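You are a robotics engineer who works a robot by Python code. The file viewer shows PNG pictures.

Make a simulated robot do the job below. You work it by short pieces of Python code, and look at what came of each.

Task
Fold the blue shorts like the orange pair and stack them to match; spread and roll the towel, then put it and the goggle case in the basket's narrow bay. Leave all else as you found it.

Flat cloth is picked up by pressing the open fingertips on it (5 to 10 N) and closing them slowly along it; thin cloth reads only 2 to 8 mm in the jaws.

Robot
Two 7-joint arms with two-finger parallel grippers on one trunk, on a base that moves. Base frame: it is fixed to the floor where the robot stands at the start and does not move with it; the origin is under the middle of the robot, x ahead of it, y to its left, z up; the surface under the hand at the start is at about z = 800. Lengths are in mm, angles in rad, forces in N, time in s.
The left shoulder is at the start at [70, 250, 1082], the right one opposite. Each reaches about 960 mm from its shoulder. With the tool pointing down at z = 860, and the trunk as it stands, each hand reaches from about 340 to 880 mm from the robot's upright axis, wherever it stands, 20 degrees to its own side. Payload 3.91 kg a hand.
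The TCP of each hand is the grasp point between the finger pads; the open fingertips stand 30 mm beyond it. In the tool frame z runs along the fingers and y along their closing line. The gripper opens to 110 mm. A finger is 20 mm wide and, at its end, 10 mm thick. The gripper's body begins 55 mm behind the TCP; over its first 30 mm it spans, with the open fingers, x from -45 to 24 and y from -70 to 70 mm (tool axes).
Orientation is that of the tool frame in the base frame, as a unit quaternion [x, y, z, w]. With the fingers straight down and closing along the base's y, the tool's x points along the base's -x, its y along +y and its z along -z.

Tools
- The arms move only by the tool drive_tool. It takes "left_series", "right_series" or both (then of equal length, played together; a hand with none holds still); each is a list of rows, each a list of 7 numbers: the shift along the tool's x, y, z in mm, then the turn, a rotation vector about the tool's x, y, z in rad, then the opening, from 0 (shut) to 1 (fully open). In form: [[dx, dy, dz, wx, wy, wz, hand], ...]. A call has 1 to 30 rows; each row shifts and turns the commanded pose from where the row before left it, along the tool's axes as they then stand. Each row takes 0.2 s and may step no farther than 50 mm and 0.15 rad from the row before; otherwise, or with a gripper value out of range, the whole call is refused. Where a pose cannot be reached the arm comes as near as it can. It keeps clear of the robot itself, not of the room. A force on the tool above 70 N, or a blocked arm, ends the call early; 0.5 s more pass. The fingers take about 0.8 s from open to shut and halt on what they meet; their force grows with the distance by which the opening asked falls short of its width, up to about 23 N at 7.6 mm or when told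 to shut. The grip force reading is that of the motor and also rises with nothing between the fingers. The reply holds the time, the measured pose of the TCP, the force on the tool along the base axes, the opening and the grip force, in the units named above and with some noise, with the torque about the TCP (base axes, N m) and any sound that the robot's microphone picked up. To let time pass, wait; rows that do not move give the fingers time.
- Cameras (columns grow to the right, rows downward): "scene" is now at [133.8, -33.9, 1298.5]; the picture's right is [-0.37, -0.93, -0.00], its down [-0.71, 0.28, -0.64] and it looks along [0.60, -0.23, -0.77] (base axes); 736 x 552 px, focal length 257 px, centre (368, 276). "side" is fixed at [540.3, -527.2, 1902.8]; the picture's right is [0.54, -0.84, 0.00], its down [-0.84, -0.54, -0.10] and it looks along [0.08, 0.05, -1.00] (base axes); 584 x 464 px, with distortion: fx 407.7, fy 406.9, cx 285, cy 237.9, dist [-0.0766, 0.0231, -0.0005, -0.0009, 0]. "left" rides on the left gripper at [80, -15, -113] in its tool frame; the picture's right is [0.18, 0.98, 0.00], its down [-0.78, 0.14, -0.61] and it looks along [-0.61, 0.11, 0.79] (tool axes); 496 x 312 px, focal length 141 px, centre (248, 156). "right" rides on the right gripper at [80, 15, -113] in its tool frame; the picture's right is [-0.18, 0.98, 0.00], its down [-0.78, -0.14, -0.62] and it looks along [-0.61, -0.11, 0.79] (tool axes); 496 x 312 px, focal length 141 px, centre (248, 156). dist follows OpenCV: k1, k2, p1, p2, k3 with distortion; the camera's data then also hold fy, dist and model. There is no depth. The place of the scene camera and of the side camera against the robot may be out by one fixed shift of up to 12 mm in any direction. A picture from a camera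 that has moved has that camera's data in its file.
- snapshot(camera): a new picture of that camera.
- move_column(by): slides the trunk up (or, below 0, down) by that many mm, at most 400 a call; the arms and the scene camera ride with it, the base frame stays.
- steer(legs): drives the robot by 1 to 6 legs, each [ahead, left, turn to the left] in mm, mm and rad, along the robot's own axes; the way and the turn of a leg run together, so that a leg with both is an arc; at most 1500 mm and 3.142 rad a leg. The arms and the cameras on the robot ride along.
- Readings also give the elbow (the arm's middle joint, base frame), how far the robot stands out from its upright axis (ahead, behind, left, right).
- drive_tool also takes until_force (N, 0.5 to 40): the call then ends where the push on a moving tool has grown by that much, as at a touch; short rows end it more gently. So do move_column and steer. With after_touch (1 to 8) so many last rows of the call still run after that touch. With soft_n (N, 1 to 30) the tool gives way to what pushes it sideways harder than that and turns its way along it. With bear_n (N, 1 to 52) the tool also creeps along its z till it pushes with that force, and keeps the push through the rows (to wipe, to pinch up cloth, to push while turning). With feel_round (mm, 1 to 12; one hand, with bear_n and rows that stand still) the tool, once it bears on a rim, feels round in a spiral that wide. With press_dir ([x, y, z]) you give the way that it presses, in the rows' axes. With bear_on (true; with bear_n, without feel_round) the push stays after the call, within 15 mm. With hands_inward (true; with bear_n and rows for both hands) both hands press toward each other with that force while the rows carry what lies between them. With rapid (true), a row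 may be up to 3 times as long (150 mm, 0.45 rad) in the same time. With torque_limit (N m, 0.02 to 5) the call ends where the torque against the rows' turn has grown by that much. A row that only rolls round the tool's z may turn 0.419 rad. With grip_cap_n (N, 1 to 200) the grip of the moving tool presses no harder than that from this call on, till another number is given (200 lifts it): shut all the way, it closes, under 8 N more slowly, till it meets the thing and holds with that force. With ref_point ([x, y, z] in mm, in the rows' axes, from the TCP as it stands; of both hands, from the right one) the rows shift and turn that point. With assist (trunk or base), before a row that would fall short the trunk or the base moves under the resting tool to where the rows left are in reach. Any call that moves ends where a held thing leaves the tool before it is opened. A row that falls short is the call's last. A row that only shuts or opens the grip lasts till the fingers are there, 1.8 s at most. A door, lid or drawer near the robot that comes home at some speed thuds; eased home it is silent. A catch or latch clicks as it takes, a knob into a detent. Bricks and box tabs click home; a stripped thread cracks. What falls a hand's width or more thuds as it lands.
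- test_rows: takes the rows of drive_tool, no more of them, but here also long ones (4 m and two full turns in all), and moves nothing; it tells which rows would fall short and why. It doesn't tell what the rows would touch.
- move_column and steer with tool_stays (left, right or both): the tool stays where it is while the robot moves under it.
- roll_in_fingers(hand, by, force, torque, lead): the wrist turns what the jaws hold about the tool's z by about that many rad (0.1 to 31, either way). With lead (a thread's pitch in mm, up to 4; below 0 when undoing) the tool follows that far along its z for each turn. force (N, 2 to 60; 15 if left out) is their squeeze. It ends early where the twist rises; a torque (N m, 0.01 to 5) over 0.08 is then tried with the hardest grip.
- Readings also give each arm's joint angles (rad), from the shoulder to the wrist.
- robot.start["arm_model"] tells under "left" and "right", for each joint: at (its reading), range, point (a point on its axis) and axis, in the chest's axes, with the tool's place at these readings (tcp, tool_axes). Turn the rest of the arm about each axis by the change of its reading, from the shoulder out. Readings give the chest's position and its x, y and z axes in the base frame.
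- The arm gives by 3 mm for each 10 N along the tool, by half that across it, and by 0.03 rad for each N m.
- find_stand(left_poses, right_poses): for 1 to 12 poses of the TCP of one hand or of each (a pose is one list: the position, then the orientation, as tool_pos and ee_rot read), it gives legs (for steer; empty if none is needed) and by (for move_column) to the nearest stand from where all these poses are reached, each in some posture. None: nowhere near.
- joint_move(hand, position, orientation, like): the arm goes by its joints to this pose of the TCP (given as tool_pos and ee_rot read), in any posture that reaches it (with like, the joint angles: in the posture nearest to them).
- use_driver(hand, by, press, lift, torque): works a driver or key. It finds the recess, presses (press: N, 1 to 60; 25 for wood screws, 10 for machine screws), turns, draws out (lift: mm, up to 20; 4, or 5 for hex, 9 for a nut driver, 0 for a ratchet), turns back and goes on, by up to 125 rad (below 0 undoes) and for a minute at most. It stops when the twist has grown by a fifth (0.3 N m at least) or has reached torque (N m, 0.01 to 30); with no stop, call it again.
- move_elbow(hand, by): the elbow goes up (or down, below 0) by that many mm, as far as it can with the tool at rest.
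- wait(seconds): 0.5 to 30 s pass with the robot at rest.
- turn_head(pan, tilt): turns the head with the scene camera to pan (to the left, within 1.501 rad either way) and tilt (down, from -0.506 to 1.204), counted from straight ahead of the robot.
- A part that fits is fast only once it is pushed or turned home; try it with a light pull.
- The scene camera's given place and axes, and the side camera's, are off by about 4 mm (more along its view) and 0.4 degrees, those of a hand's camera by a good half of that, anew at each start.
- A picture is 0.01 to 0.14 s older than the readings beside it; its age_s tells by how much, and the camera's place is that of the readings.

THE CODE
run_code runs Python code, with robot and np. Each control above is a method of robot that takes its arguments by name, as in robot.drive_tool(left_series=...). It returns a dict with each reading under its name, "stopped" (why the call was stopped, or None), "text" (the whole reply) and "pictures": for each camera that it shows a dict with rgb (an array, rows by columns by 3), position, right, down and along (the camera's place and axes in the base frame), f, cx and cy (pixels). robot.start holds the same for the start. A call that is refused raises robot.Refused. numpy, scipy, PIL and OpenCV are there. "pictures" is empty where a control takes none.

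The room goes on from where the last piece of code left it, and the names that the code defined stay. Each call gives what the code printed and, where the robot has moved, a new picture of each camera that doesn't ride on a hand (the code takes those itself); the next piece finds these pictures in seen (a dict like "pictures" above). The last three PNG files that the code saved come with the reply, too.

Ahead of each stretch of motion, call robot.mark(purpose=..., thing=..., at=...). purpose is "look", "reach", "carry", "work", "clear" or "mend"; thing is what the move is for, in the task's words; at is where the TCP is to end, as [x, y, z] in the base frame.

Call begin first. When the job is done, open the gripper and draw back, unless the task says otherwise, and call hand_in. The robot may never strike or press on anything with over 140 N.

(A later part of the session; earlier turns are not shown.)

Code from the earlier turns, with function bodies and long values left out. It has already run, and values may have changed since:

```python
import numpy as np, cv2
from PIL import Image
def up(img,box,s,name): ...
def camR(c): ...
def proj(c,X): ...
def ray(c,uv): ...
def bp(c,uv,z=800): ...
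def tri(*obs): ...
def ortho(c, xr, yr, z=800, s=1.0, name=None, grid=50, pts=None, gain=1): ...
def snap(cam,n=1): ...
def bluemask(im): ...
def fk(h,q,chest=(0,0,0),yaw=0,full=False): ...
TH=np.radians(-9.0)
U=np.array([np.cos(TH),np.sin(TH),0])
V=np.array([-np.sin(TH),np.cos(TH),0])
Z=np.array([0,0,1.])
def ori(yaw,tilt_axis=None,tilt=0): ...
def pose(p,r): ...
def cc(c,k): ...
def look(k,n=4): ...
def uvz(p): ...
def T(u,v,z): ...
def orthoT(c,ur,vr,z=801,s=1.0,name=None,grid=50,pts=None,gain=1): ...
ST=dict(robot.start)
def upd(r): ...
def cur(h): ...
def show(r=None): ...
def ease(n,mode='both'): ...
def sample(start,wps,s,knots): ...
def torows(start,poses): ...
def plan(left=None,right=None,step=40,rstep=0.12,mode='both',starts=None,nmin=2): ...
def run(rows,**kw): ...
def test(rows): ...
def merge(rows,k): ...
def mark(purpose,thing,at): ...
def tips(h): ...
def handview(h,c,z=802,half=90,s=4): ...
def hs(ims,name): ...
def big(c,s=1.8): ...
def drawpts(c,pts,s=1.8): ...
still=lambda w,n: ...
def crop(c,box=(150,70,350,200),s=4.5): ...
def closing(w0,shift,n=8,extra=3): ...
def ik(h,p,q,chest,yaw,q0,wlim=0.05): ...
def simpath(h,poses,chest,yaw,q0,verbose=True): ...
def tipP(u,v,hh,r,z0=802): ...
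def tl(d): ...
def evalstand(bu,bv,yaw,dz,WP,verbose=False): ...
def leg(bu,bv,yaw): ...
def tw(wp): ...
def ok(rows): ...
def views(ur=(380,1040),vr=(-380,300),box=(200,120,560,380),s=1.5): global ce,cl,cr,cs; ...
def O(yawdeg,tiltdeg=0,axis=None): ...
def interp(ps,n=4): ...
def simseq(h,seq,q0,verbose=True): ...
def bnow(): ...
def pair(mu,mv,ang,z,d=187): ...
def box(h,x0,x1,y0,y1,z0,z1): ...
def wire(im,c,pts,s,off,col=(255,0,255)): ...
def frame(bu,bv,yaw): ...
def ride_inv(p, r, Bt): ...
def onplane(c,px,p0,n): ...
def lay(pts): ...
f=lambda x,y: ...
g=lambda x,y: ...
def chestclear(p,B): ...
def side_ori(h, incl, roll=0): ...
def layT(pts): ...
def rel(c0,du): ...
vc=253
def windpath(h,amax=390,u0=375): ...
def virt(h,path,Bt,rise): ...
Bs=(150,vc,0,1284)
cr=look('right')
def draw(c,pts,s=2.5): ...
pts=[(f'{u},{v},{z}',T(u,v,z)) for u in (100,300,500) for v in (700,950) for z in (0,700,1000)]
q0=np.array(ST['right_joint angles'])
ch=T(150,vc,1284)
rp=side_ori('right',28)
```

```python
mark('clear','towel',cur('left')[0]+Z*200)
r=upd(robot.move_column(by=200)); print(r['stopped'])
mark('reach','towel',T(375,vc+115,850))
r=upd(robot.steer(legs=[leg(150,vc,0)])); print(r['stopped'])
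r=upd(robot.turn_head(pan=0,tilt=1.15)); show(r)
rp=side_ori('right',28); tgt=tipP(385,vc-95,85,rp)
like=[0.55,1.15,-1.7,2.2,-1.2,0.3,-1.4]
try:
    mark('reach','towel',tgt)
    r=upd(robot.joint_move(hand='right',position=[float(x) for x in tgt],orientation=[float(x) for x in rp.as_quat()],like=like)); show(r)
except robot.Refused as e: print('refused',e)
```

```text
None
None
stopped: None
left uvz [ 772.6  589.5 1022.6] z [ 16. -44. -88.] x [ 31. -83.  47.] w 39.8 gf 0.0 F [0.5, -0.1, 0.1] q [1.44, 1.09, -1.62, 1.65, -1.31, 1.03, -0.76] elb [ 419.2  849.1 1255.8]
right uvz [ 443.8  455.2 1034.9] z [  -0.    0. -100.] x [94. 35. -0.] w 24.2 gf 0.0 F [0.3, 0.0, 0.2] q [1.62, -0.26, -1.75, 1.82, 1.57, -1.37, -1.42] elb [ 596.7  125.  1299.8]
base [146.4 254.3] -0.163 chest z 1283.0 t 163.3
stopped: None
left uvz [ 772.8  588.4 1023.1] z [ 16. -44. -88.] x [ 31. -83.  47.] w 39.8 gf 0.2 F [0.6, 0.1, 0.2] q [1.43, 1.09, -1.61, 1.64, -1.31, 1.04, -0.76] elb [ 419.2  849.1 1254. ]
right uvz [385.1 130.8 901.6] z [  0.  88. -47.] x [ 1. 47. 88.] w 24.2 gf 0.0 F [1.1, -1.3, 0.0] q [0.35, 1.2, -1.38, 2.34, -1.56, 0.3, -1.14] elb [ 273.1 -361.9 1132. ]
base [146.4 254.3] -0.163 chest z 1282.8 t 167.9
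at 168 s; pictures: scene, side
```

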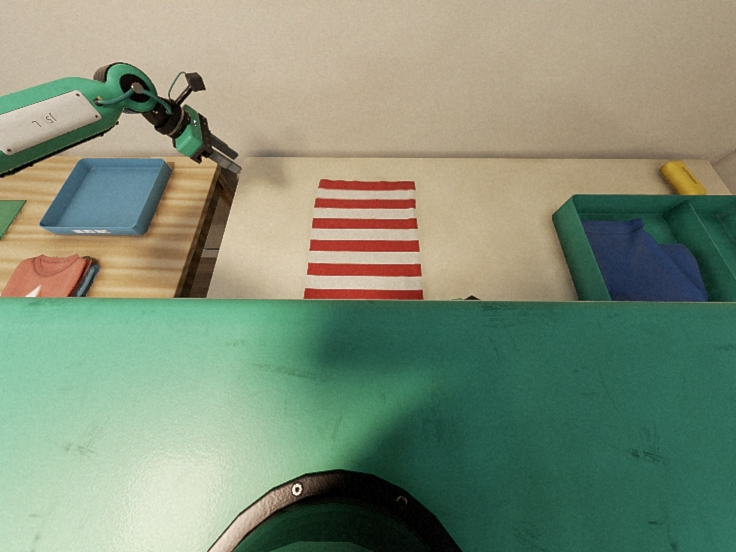

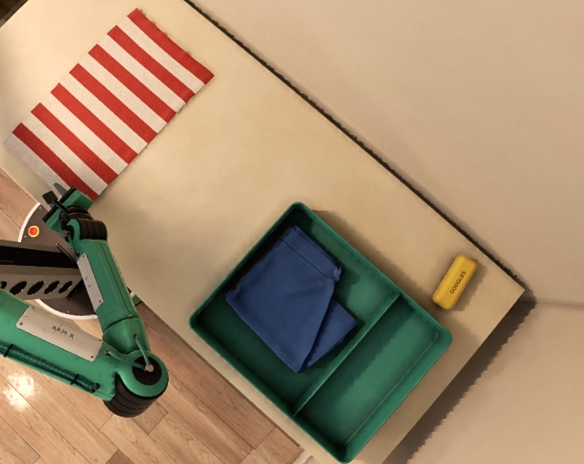

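```python
rL=side_ori('left',28); rR=side_ori('right',28)
pL=tipP(395,vc+89,18,rL); pR=tipP(395,vc-89,21,rR)
p0=cur('right')[0]
rows=plan(left=[(pL+Z*55+U*50+V*25,rL,56),(pL,rL,56)],right=[(p0*0.6+pR*0.4,rR,56),(pR,rR,56)])
if ok(rows):
    mark('reach','towel',pL); r=run(rows); show(r)
    cs=look('side'); orthoT(cs,(280,700),(-100,550),802,2,'a.png',grid=50)
    cl=look('left'); cr=look('right'); hs([big(cl),big(cr)],'b.png')
    hs([handview('left',cl),handview('right',cr)],'c.png')
```

```text
14 rows: every row is in reach
stopped: None
left uvz [395.9 369.7 833. ] z [  0. -88. -47.] x [ -0. -47.  88.] w 55.8 gf 0.1 F [0.4, 0.1, 0.4] q [0.57, 1.09, -1.71, 2.15, -1.14, 0.15, -1.58] elb [ 326.1  849.3 1111.1]
right uvz [394.4 137.5 836.4] z [ -0.  88. -47.] x [-0. 47. 88.] w 56.2 gf 0.1 F [1.1, -1.5, -0.2] q [0.28, 1.09, -1.35, 2.16, -1.39, 0.32, -1.39] elb [ 273.8 -341.5 1089.1]
base [146.4 254.3] -0.163 chest z 1282.9 t 171.7
at 172 s; pictures: scene, side, a.png, b.png, c.png
```

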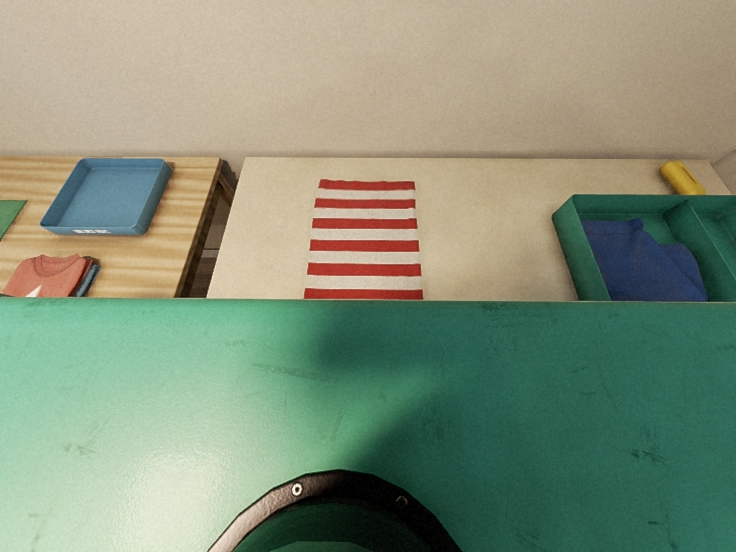

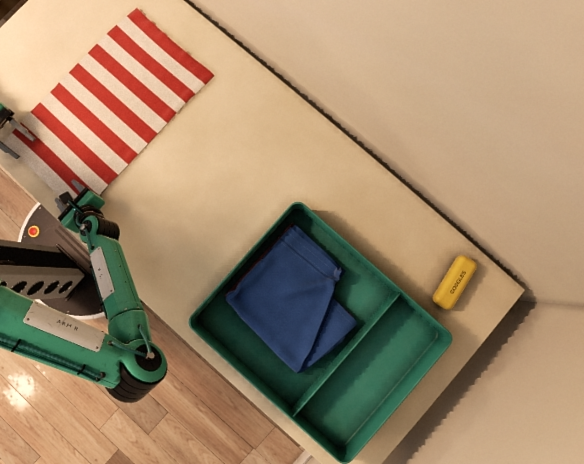

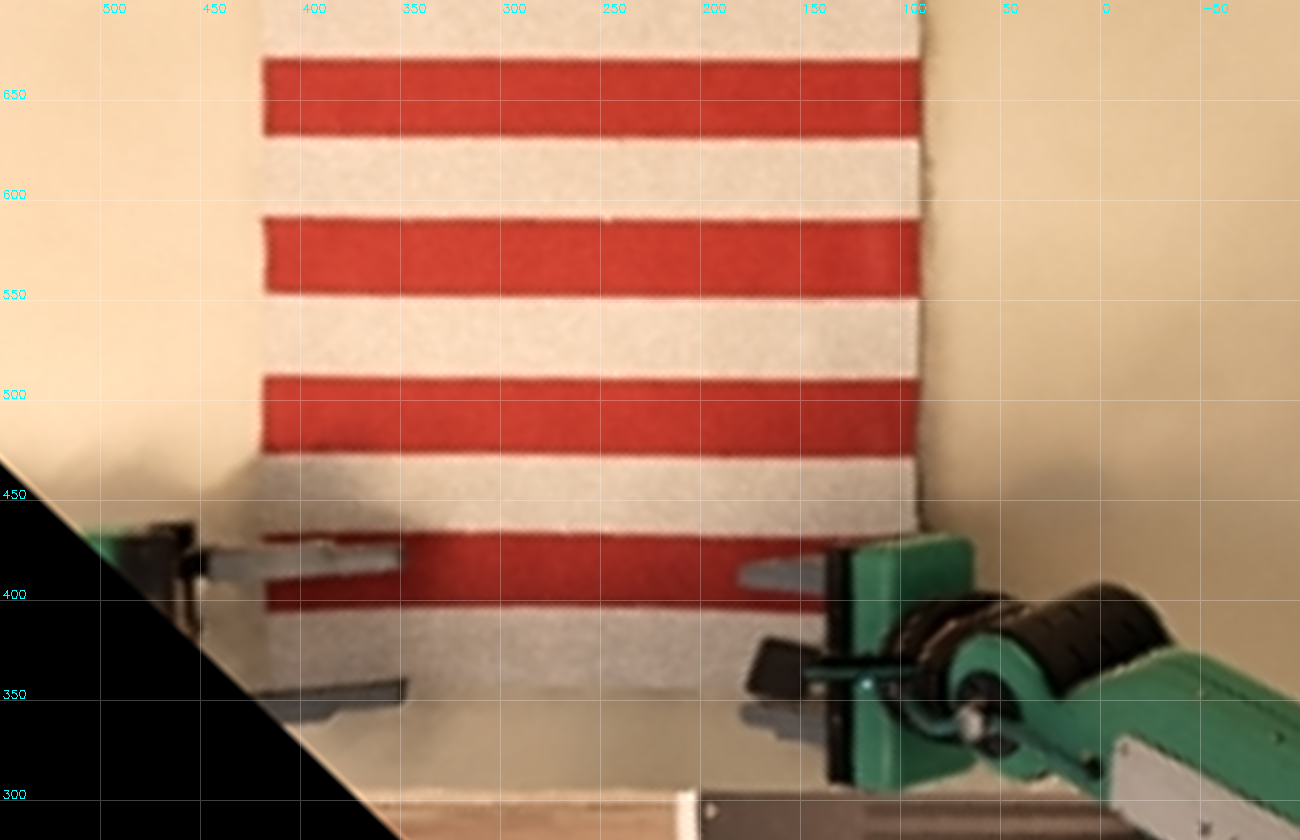

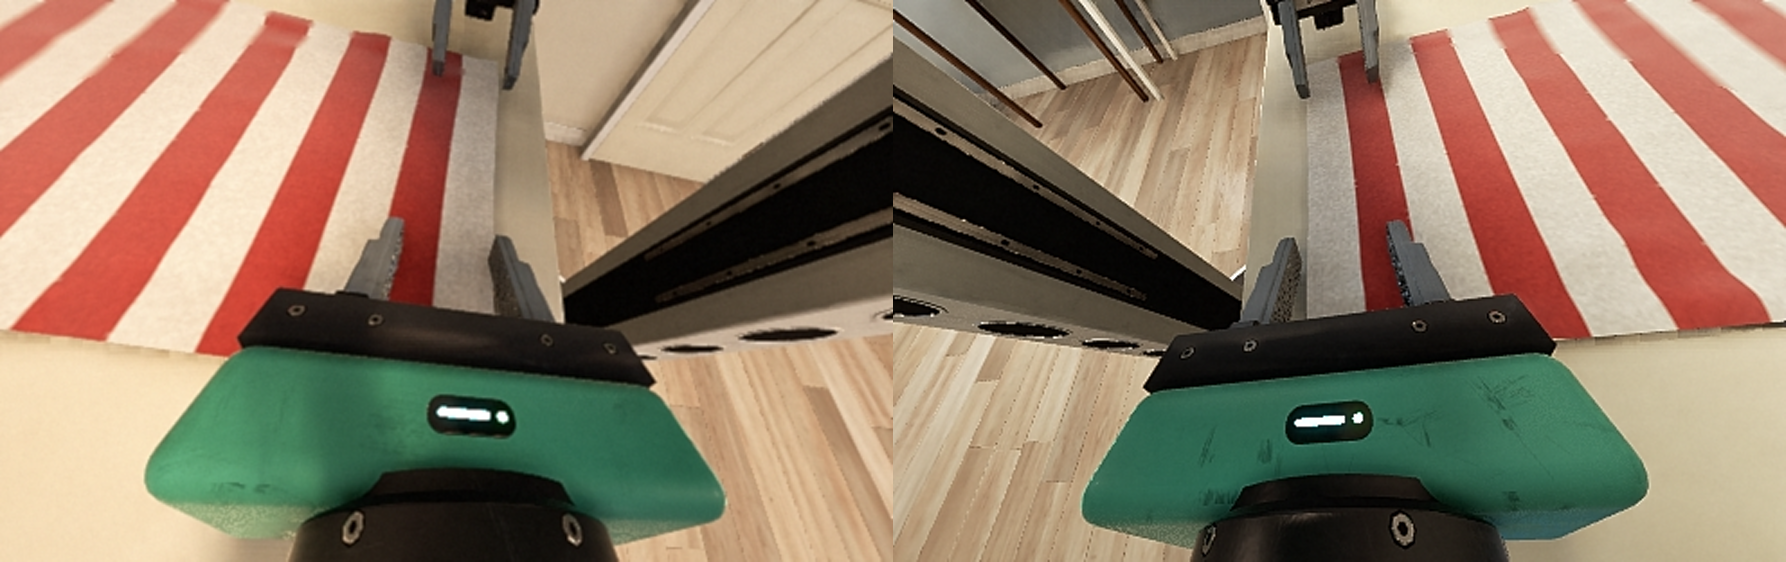

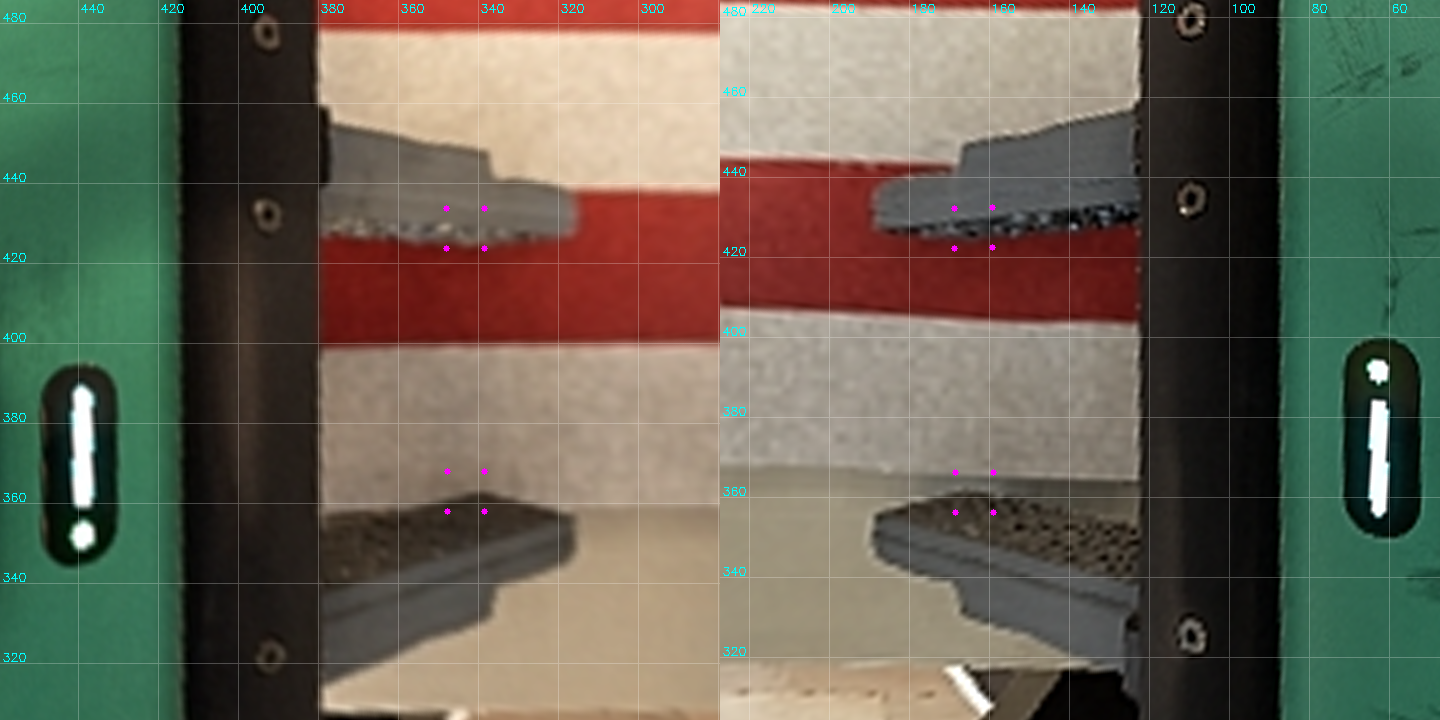

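```python
OFF={'left':np.zeros(3),'right':U*6+Z*3}
pL=tipP(399,vc+89,14,rL); pR=tipP(398,vc-89,14,rR)+OFF['right']
mark('reach','towel',pL-Z*4)
rows=plan(left=[(pL,rL,56)],right=[(pR,rR,56)]); run(rows)
pd=[-float(np.cos(np.radians(28))),0,float(np.sin(np.radians(28)))]
r=run({'left_series':still(56,5),'right_series':still(56,5)},bear_n=6,press_dir=pd); show(r)
cl=look('left'); cr=look('right'); hs([big(cl),big(cr)],'b.png')
print(ST['left_ft_torque'],ST['right_ft_torque'])
```

```text
stopped: None
left uvz [398.5 368.8 824.8] z [  0. -88. -47.] x [ -0. -47.  88.] w 55.8 gf 0.1 F [0.8, 0.8, 4.7] q [0.53, 1.08, -1.66, 2.12, -1.11, 0.17, -1.62] elb [ 322.5  847.  1104. ]
right uvz [404.8 137.4 825.1] z [ -0.  88. -47.] x [-0. 47. 88.] w 56.2 gf 0.0 F [1.0, -1.3, 0.4] q [0.27, 1.06, -1.33, 2.11, -1.34, 0.34, -1.44] elb [ 275.  -336.2 1081.2]
base [146.4 254.3] -0.163 chest z 1283.0 t 173.8
[-0.03, 0.08, -0.02] [0.12, 0.05, 0.18]
at 174 s; pictures: scene, side, b.png
```

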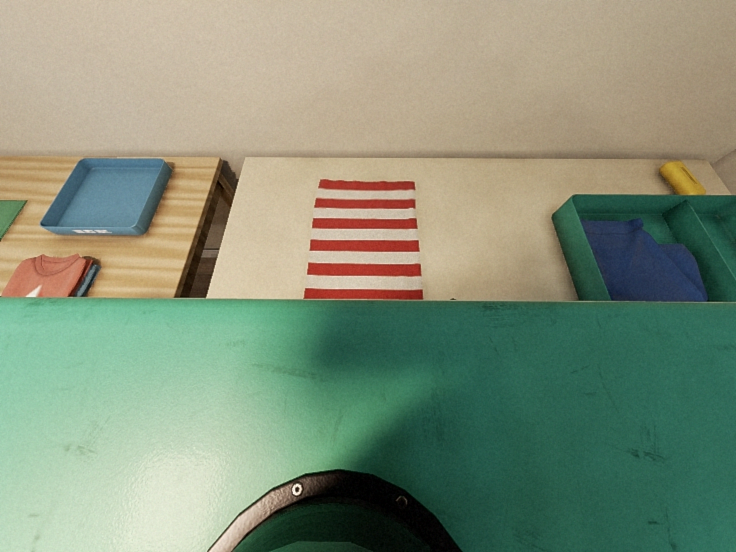

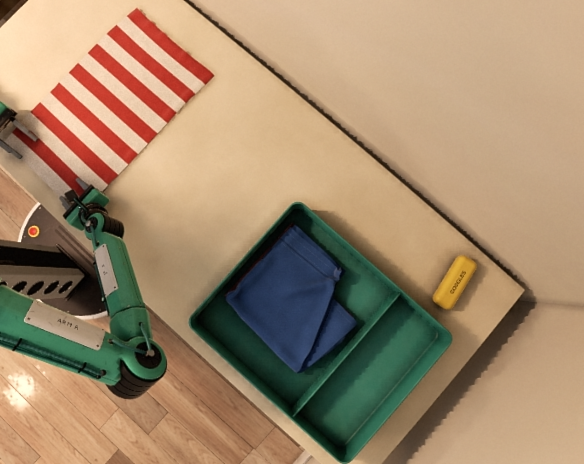

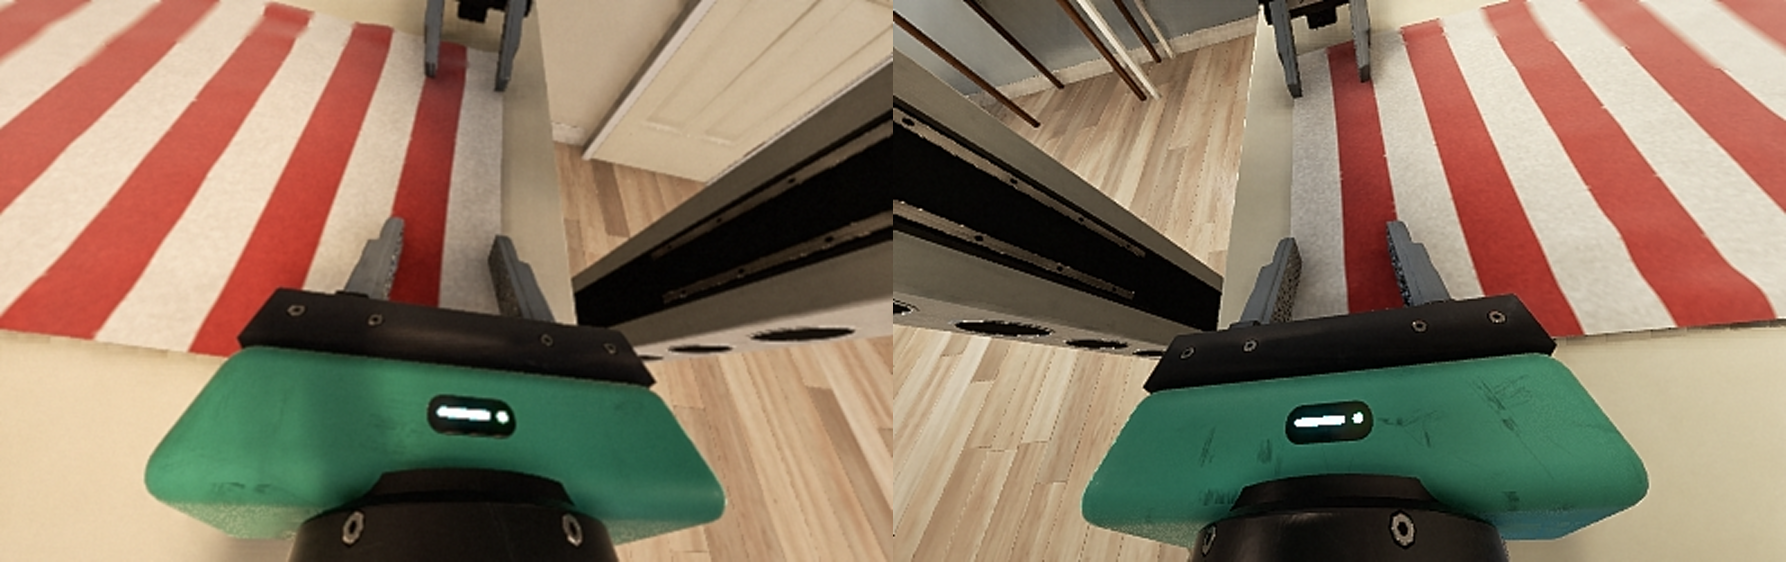

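```python
r=run({'left_series':still(56,3),'right_series':still(56,3)},bear_n=6,press_dir=pd); show(r)
if min(ST['left_force'][2],ST['right_force'][2])>3:
    c=closing(56,(0,0),n=9)
    r=run({'left_series':c,'right_series':c},bear_n=6,press_dir=pd); show(r)
cl=look('left'); cr=look('right'); hs([big(cl),big(cr)],'b.png')
cs=look('side'); orthoT(cs,(280,700),(-100,550),802,2,'a.png',grid=50)
```

```text
stopped: None
left uvz [398.6 368.7 824.6] z [  0. -89. -46.] x [  0. -46.  89.] w 55.8 gf 0.0 F [0.4, 1.4, 5.5] q [0.51, 1.08, -1.64, 2.12, -1.09, 0.19, -1.64] elb [ 319.6  846.2 1101. ]
right uvz [404.5 137.6 823.9] z [ -0.  88. -47.] x [-0. 47. 88.] w 56.2 gf 0.1 F [1.0, -2.0, 5.3] q [0.26, 1.06, -1.32, 2.11, -1.33, 0.34, -1.46] elb [ 273.8 -335.3 1079. ]
base [146.4 254.3] -0.163 chest z 1283.1 t 174.9
stopped: None
left uvz [399.3 367.9 824.7] z [ -0. -88. -47.] x [  0. -47.  88.] w 7.3 gf 5.2 F [1.2, 0.3, 6.1] q [0.52, 1.08, -1.65, 2.12, -1.1, 0.19, -1.62] elb [ 321.6  845.8 1102. ]
right uvz [405.1 138.  824. ] z [  1.  89. -46.] x [-1. 46. 89.] w 6.6 gf 10.2 F [2.1, -2.0, 6.4] q [0.26, 1.06, -1.32, 2.11, -1.32, 0.33, -1.47] elb [ 272.7 -335.6 1079. ]
base [146.4 254.3] -0.163 chest z 1283.1 t 183.9
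at 184 s; pictures: scene, side, b.png, a.png
```

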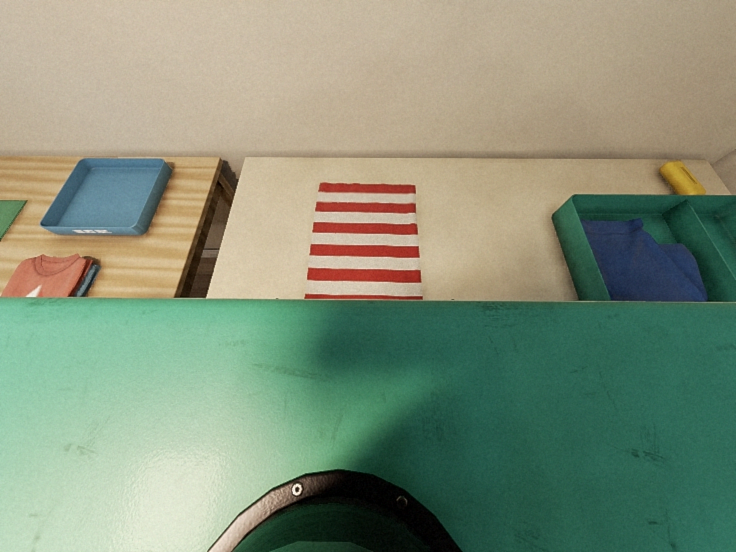

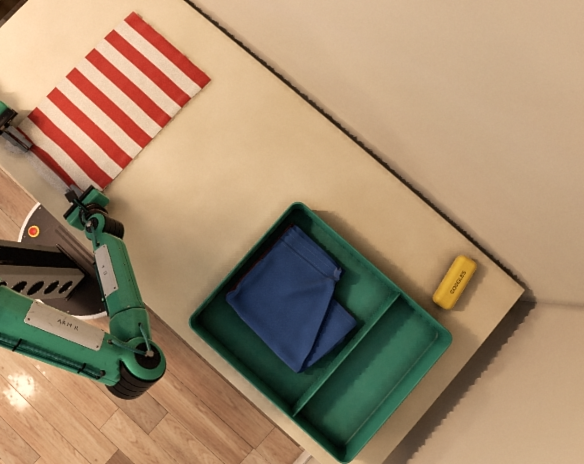

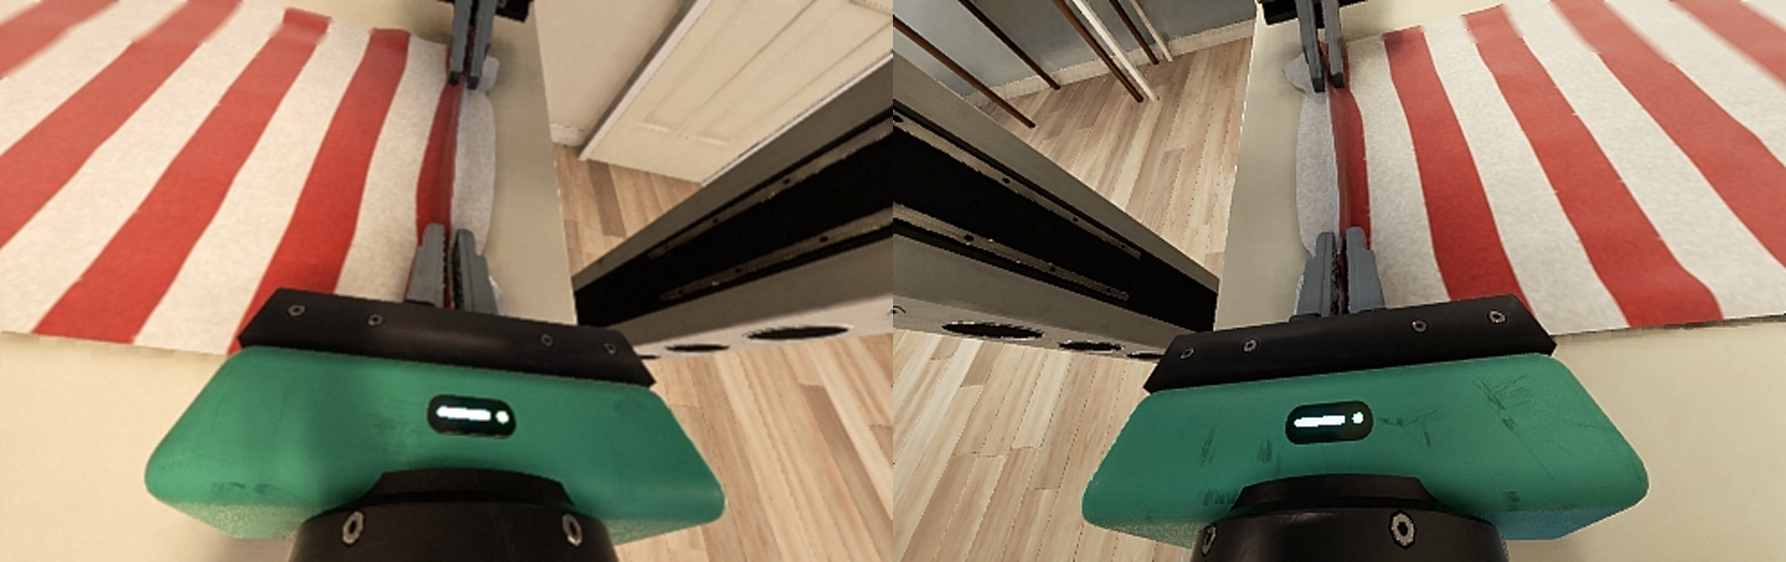

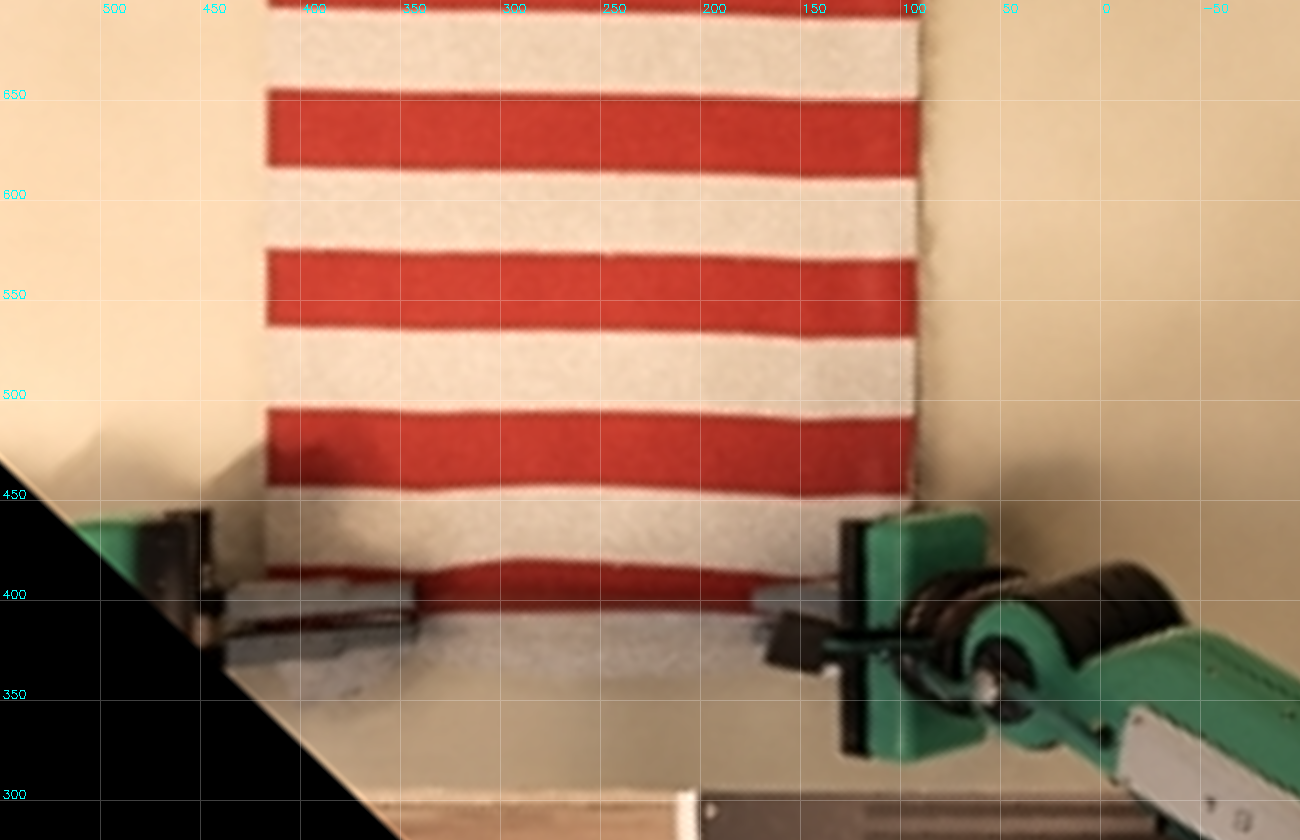

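```python
OFF={'left':np.zeros(3),'right':U*6-Z*0.5}
def wp(h,a):
    s=1 if h=='left' else -1
    inc=np.interp(a,[0,20,70,270,360,400],[28,24,0,0,22,22])
    H=np.interp(a,[0,20,50,70,110,150,210,250,290,330,360,400],[9,40,75,88,104,122,122,100,78,44,23,23])
    u=np.interp(a,[0,70,150,210,360,400],[399,432,468,480,480,490])
    r=side_ori(h,inc,a); return (tipP(u,vc+s*89,H,r)+OFF[h],r,0)
def clear_of(h,p,r):
    cy=-15 if h=='left' else 15
    P=[(x,y,z) for x in(-24,24) for y in(-60,60) for z in(-55,-90)]+[(-45,y,z) for y in(-15,15) for z in(-55,-85)]+[(106,cy+y,z) for y in(-18,18) for z in(-100,-135)]
    return (p+r.apply(np.array(P,float)))[:,2].min()-801
print([(a,round(min(clear_of(h,*wp(h,a)[:2]) for h in('left','right')))) for a in range(0,361,15)])
A=[10,20,35,50,70,90,110,130,150,165,180]
full=plan(left=[wp('left',a) for a in A+list(range(195,361,15))],right=[wp('right',a) for a in A+list(range(195,361,15))],rstep=0.125)
rows=plan(left=[wp('left',a) for a in A],right=[wp('right',a) for a in A],rstep=0.125)
if ok(full) and ok(rows):
    mark('work','towel',wp('left',180)[0]); r=run(rows); show(r)
    cl=look('left'); cr=look('right'); hs([big(cl),big(cr)],'b.png')
    cs=look('side'); Image.fromarray(crop(cs,(0,0,230,230),4)).save('a.png')
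```

```text
[(0, 10), (15, 26), (30, 32), (45, 29), (60, 25), (75, 26), (90, 36), (105, 38), (120, 27), (135, 17), (150, 14), (165, 12), (180, 16), (195, 19), (210, 29), (225, 37), (240, 42), (255, 34), (270, 30), (285, 23), (300, 17), (315, 15), (330, 17), (345, 16), (360, 14)]
52 rows: every row is in reach
26 rows: every row is in reach
stopped: None
left uvz [473.4 371.7 922.3] z [  -0. -100.   -0.] x [  -0.    0. -100.] w 3.7 gf 23.2 F [0.8, -0.8, 0.0] q [0.78, 1.08, -1.78, 2.02, 0.17, 0.64, 0.47] elb [ 361.8  847.1 1133.9]
right uvz [480.6 134.5 921.8] z [ -0. 100.  -1.] x [  -1.   -1. -100.] w 3.8 gf 22.9 F [0.8, -1.8, -1.2] q [0.61, 1.08, -1.54, 2.0, -0.04, 0.64, 0.67] elb [ 333.3 -339.1 1113. ]
base [146.4 254.3] -0.163 chest z 1282.7 t 189.5
at 190 s; pictures: scene, side, b.png, a.png
```

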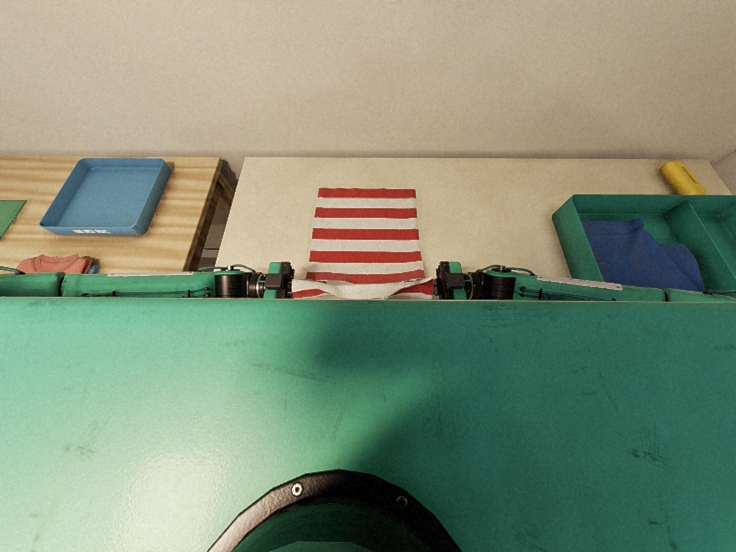

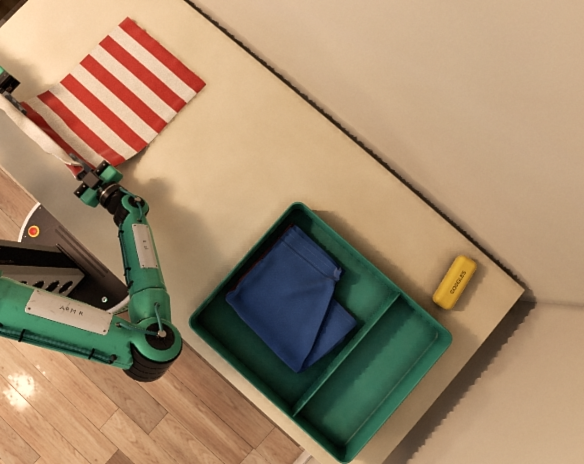

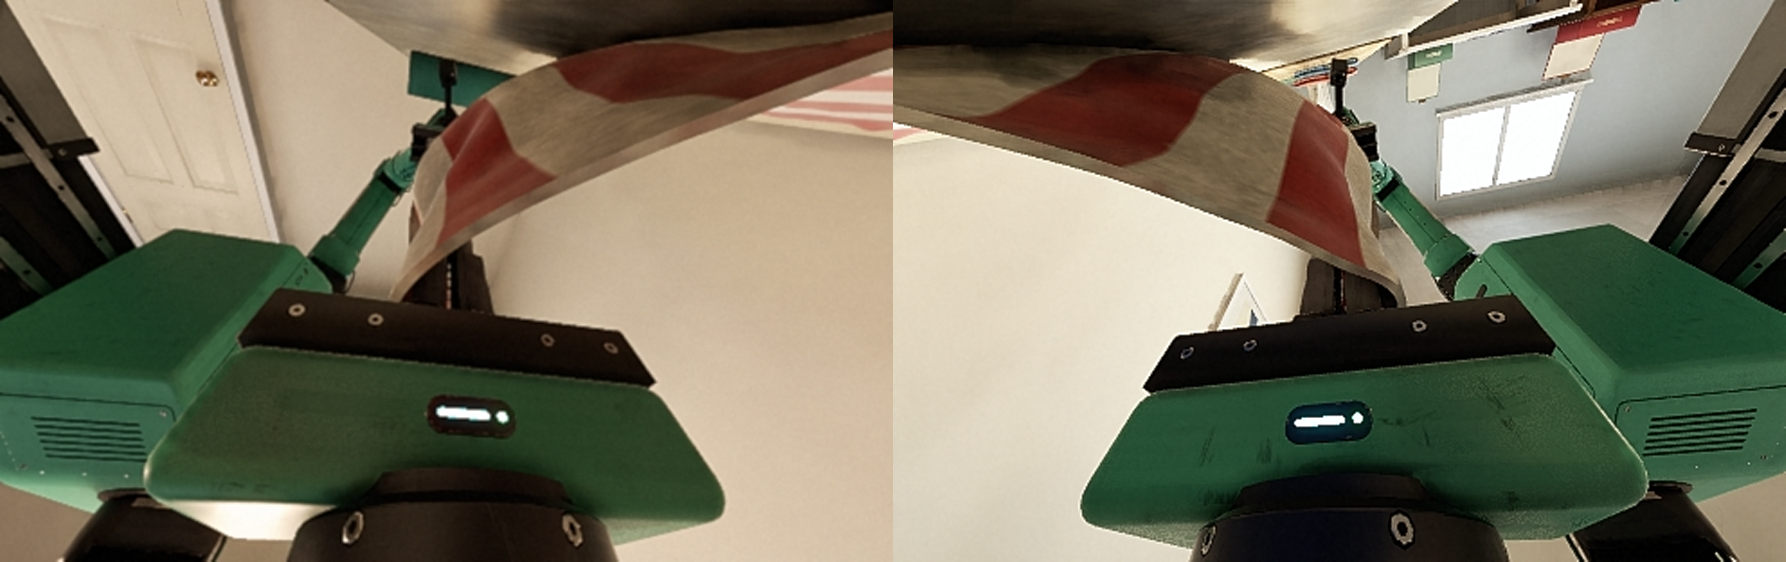

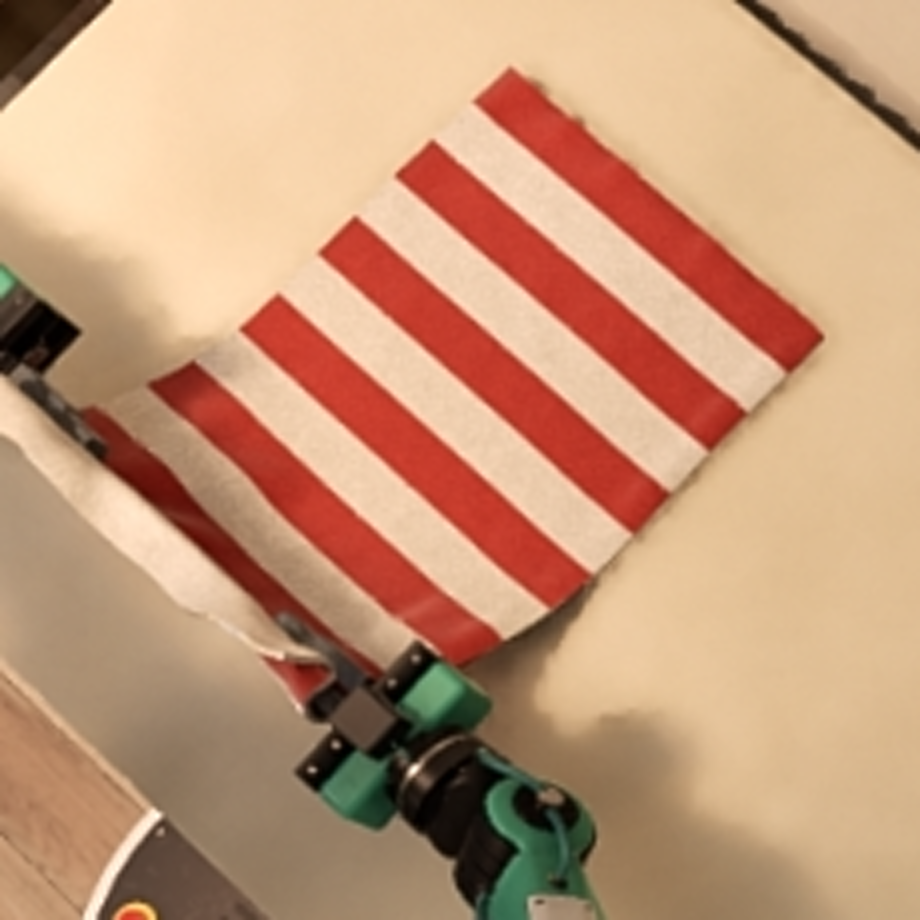

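```python
ce=look('scene',8); Image.fromarray(crop(ce,(270,240,460,310),8)).save('c.png')
cs=look('side',8); orthoT(cs,(380,640),(30,480),925,3,'a.png',grid=50)
```

```text
at 190 s; pictures: c.png, a.png
```

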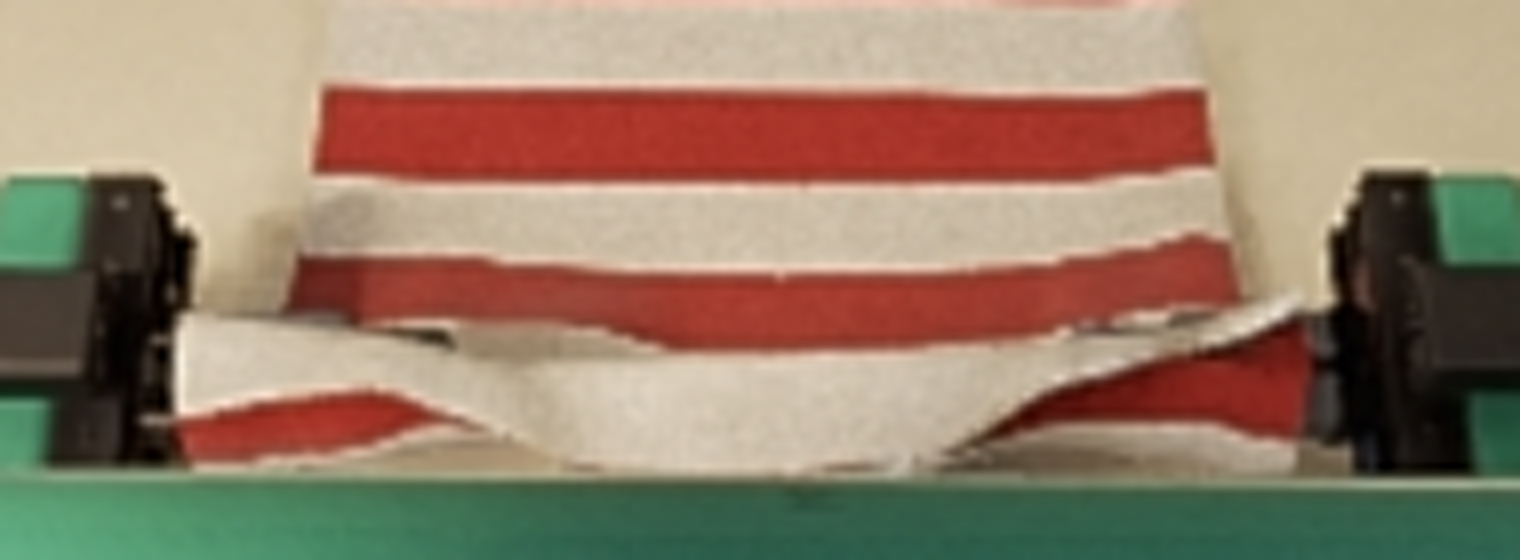

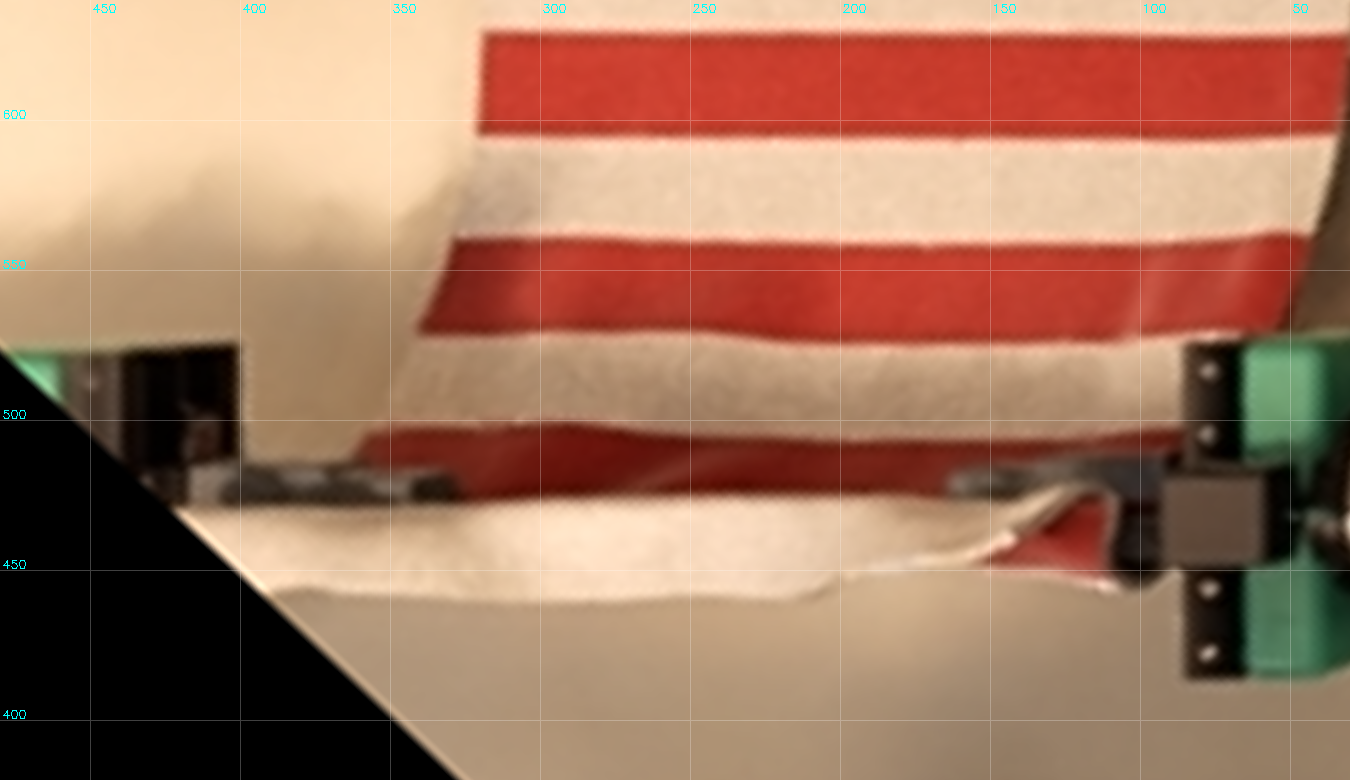

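```python
for amax in (375,368,360):
    A=list(range(195,346,15))+[amax]
    rows=plan(left=[wp('left',a) for a in A],right=[wp('right',a) for a in A],rstep=0.125)
    good=ok(rows)
    if good: break
print(amax)
if good:
    mark('work','towel',wp('left',amax)[0]); r=run(rows); show(r)
    cl=look('left'); cr=look('right'); hs([big(cl),big(cr)],'b.png')
    cs=look('side',8); orthoT(cs,(380,880),(30,480),820,2.4,'a.png',grid=50)
```

```text
28 rows: right hand would fall short: row 26 (row 26: joint 3, 7 at its end (1 is at the shoulder); short by 3.0 mm and 0.07 rad; another posture of the arm reaches the last pose; with assist the robot looks for a place from which the rows are in reach)
27 rows: every row is in reach
368
stopped: None
left uvz [481.6 368.7 836.5] z [  1. -93. -38.] x [ 13. -38.  92.] w 3.4 gf 23.3 F [1.3, -1.2, 4.0] q [1.34, 0.77, -2.55, 1.98, 1.04, 0.49, 3.02] elb [ 503.5  772.3 1201.1]
right uvz [485.9 138.3 836.2] z [  2.  93. -37.] x [10. 37. 92.] w 3.5 gf 23.0 F [1.5, -0.5, 2.7] q [1.35, 0.76, -2.56, 1.96, 1.03, 0.51, 3.0] elb [ 502.3 -263.5 1202.1]
base [146.4 254.3] -0.163 chest z 1283.3 t 196.0
at 196 s; pictures: scene, side, b.png, a.png
```

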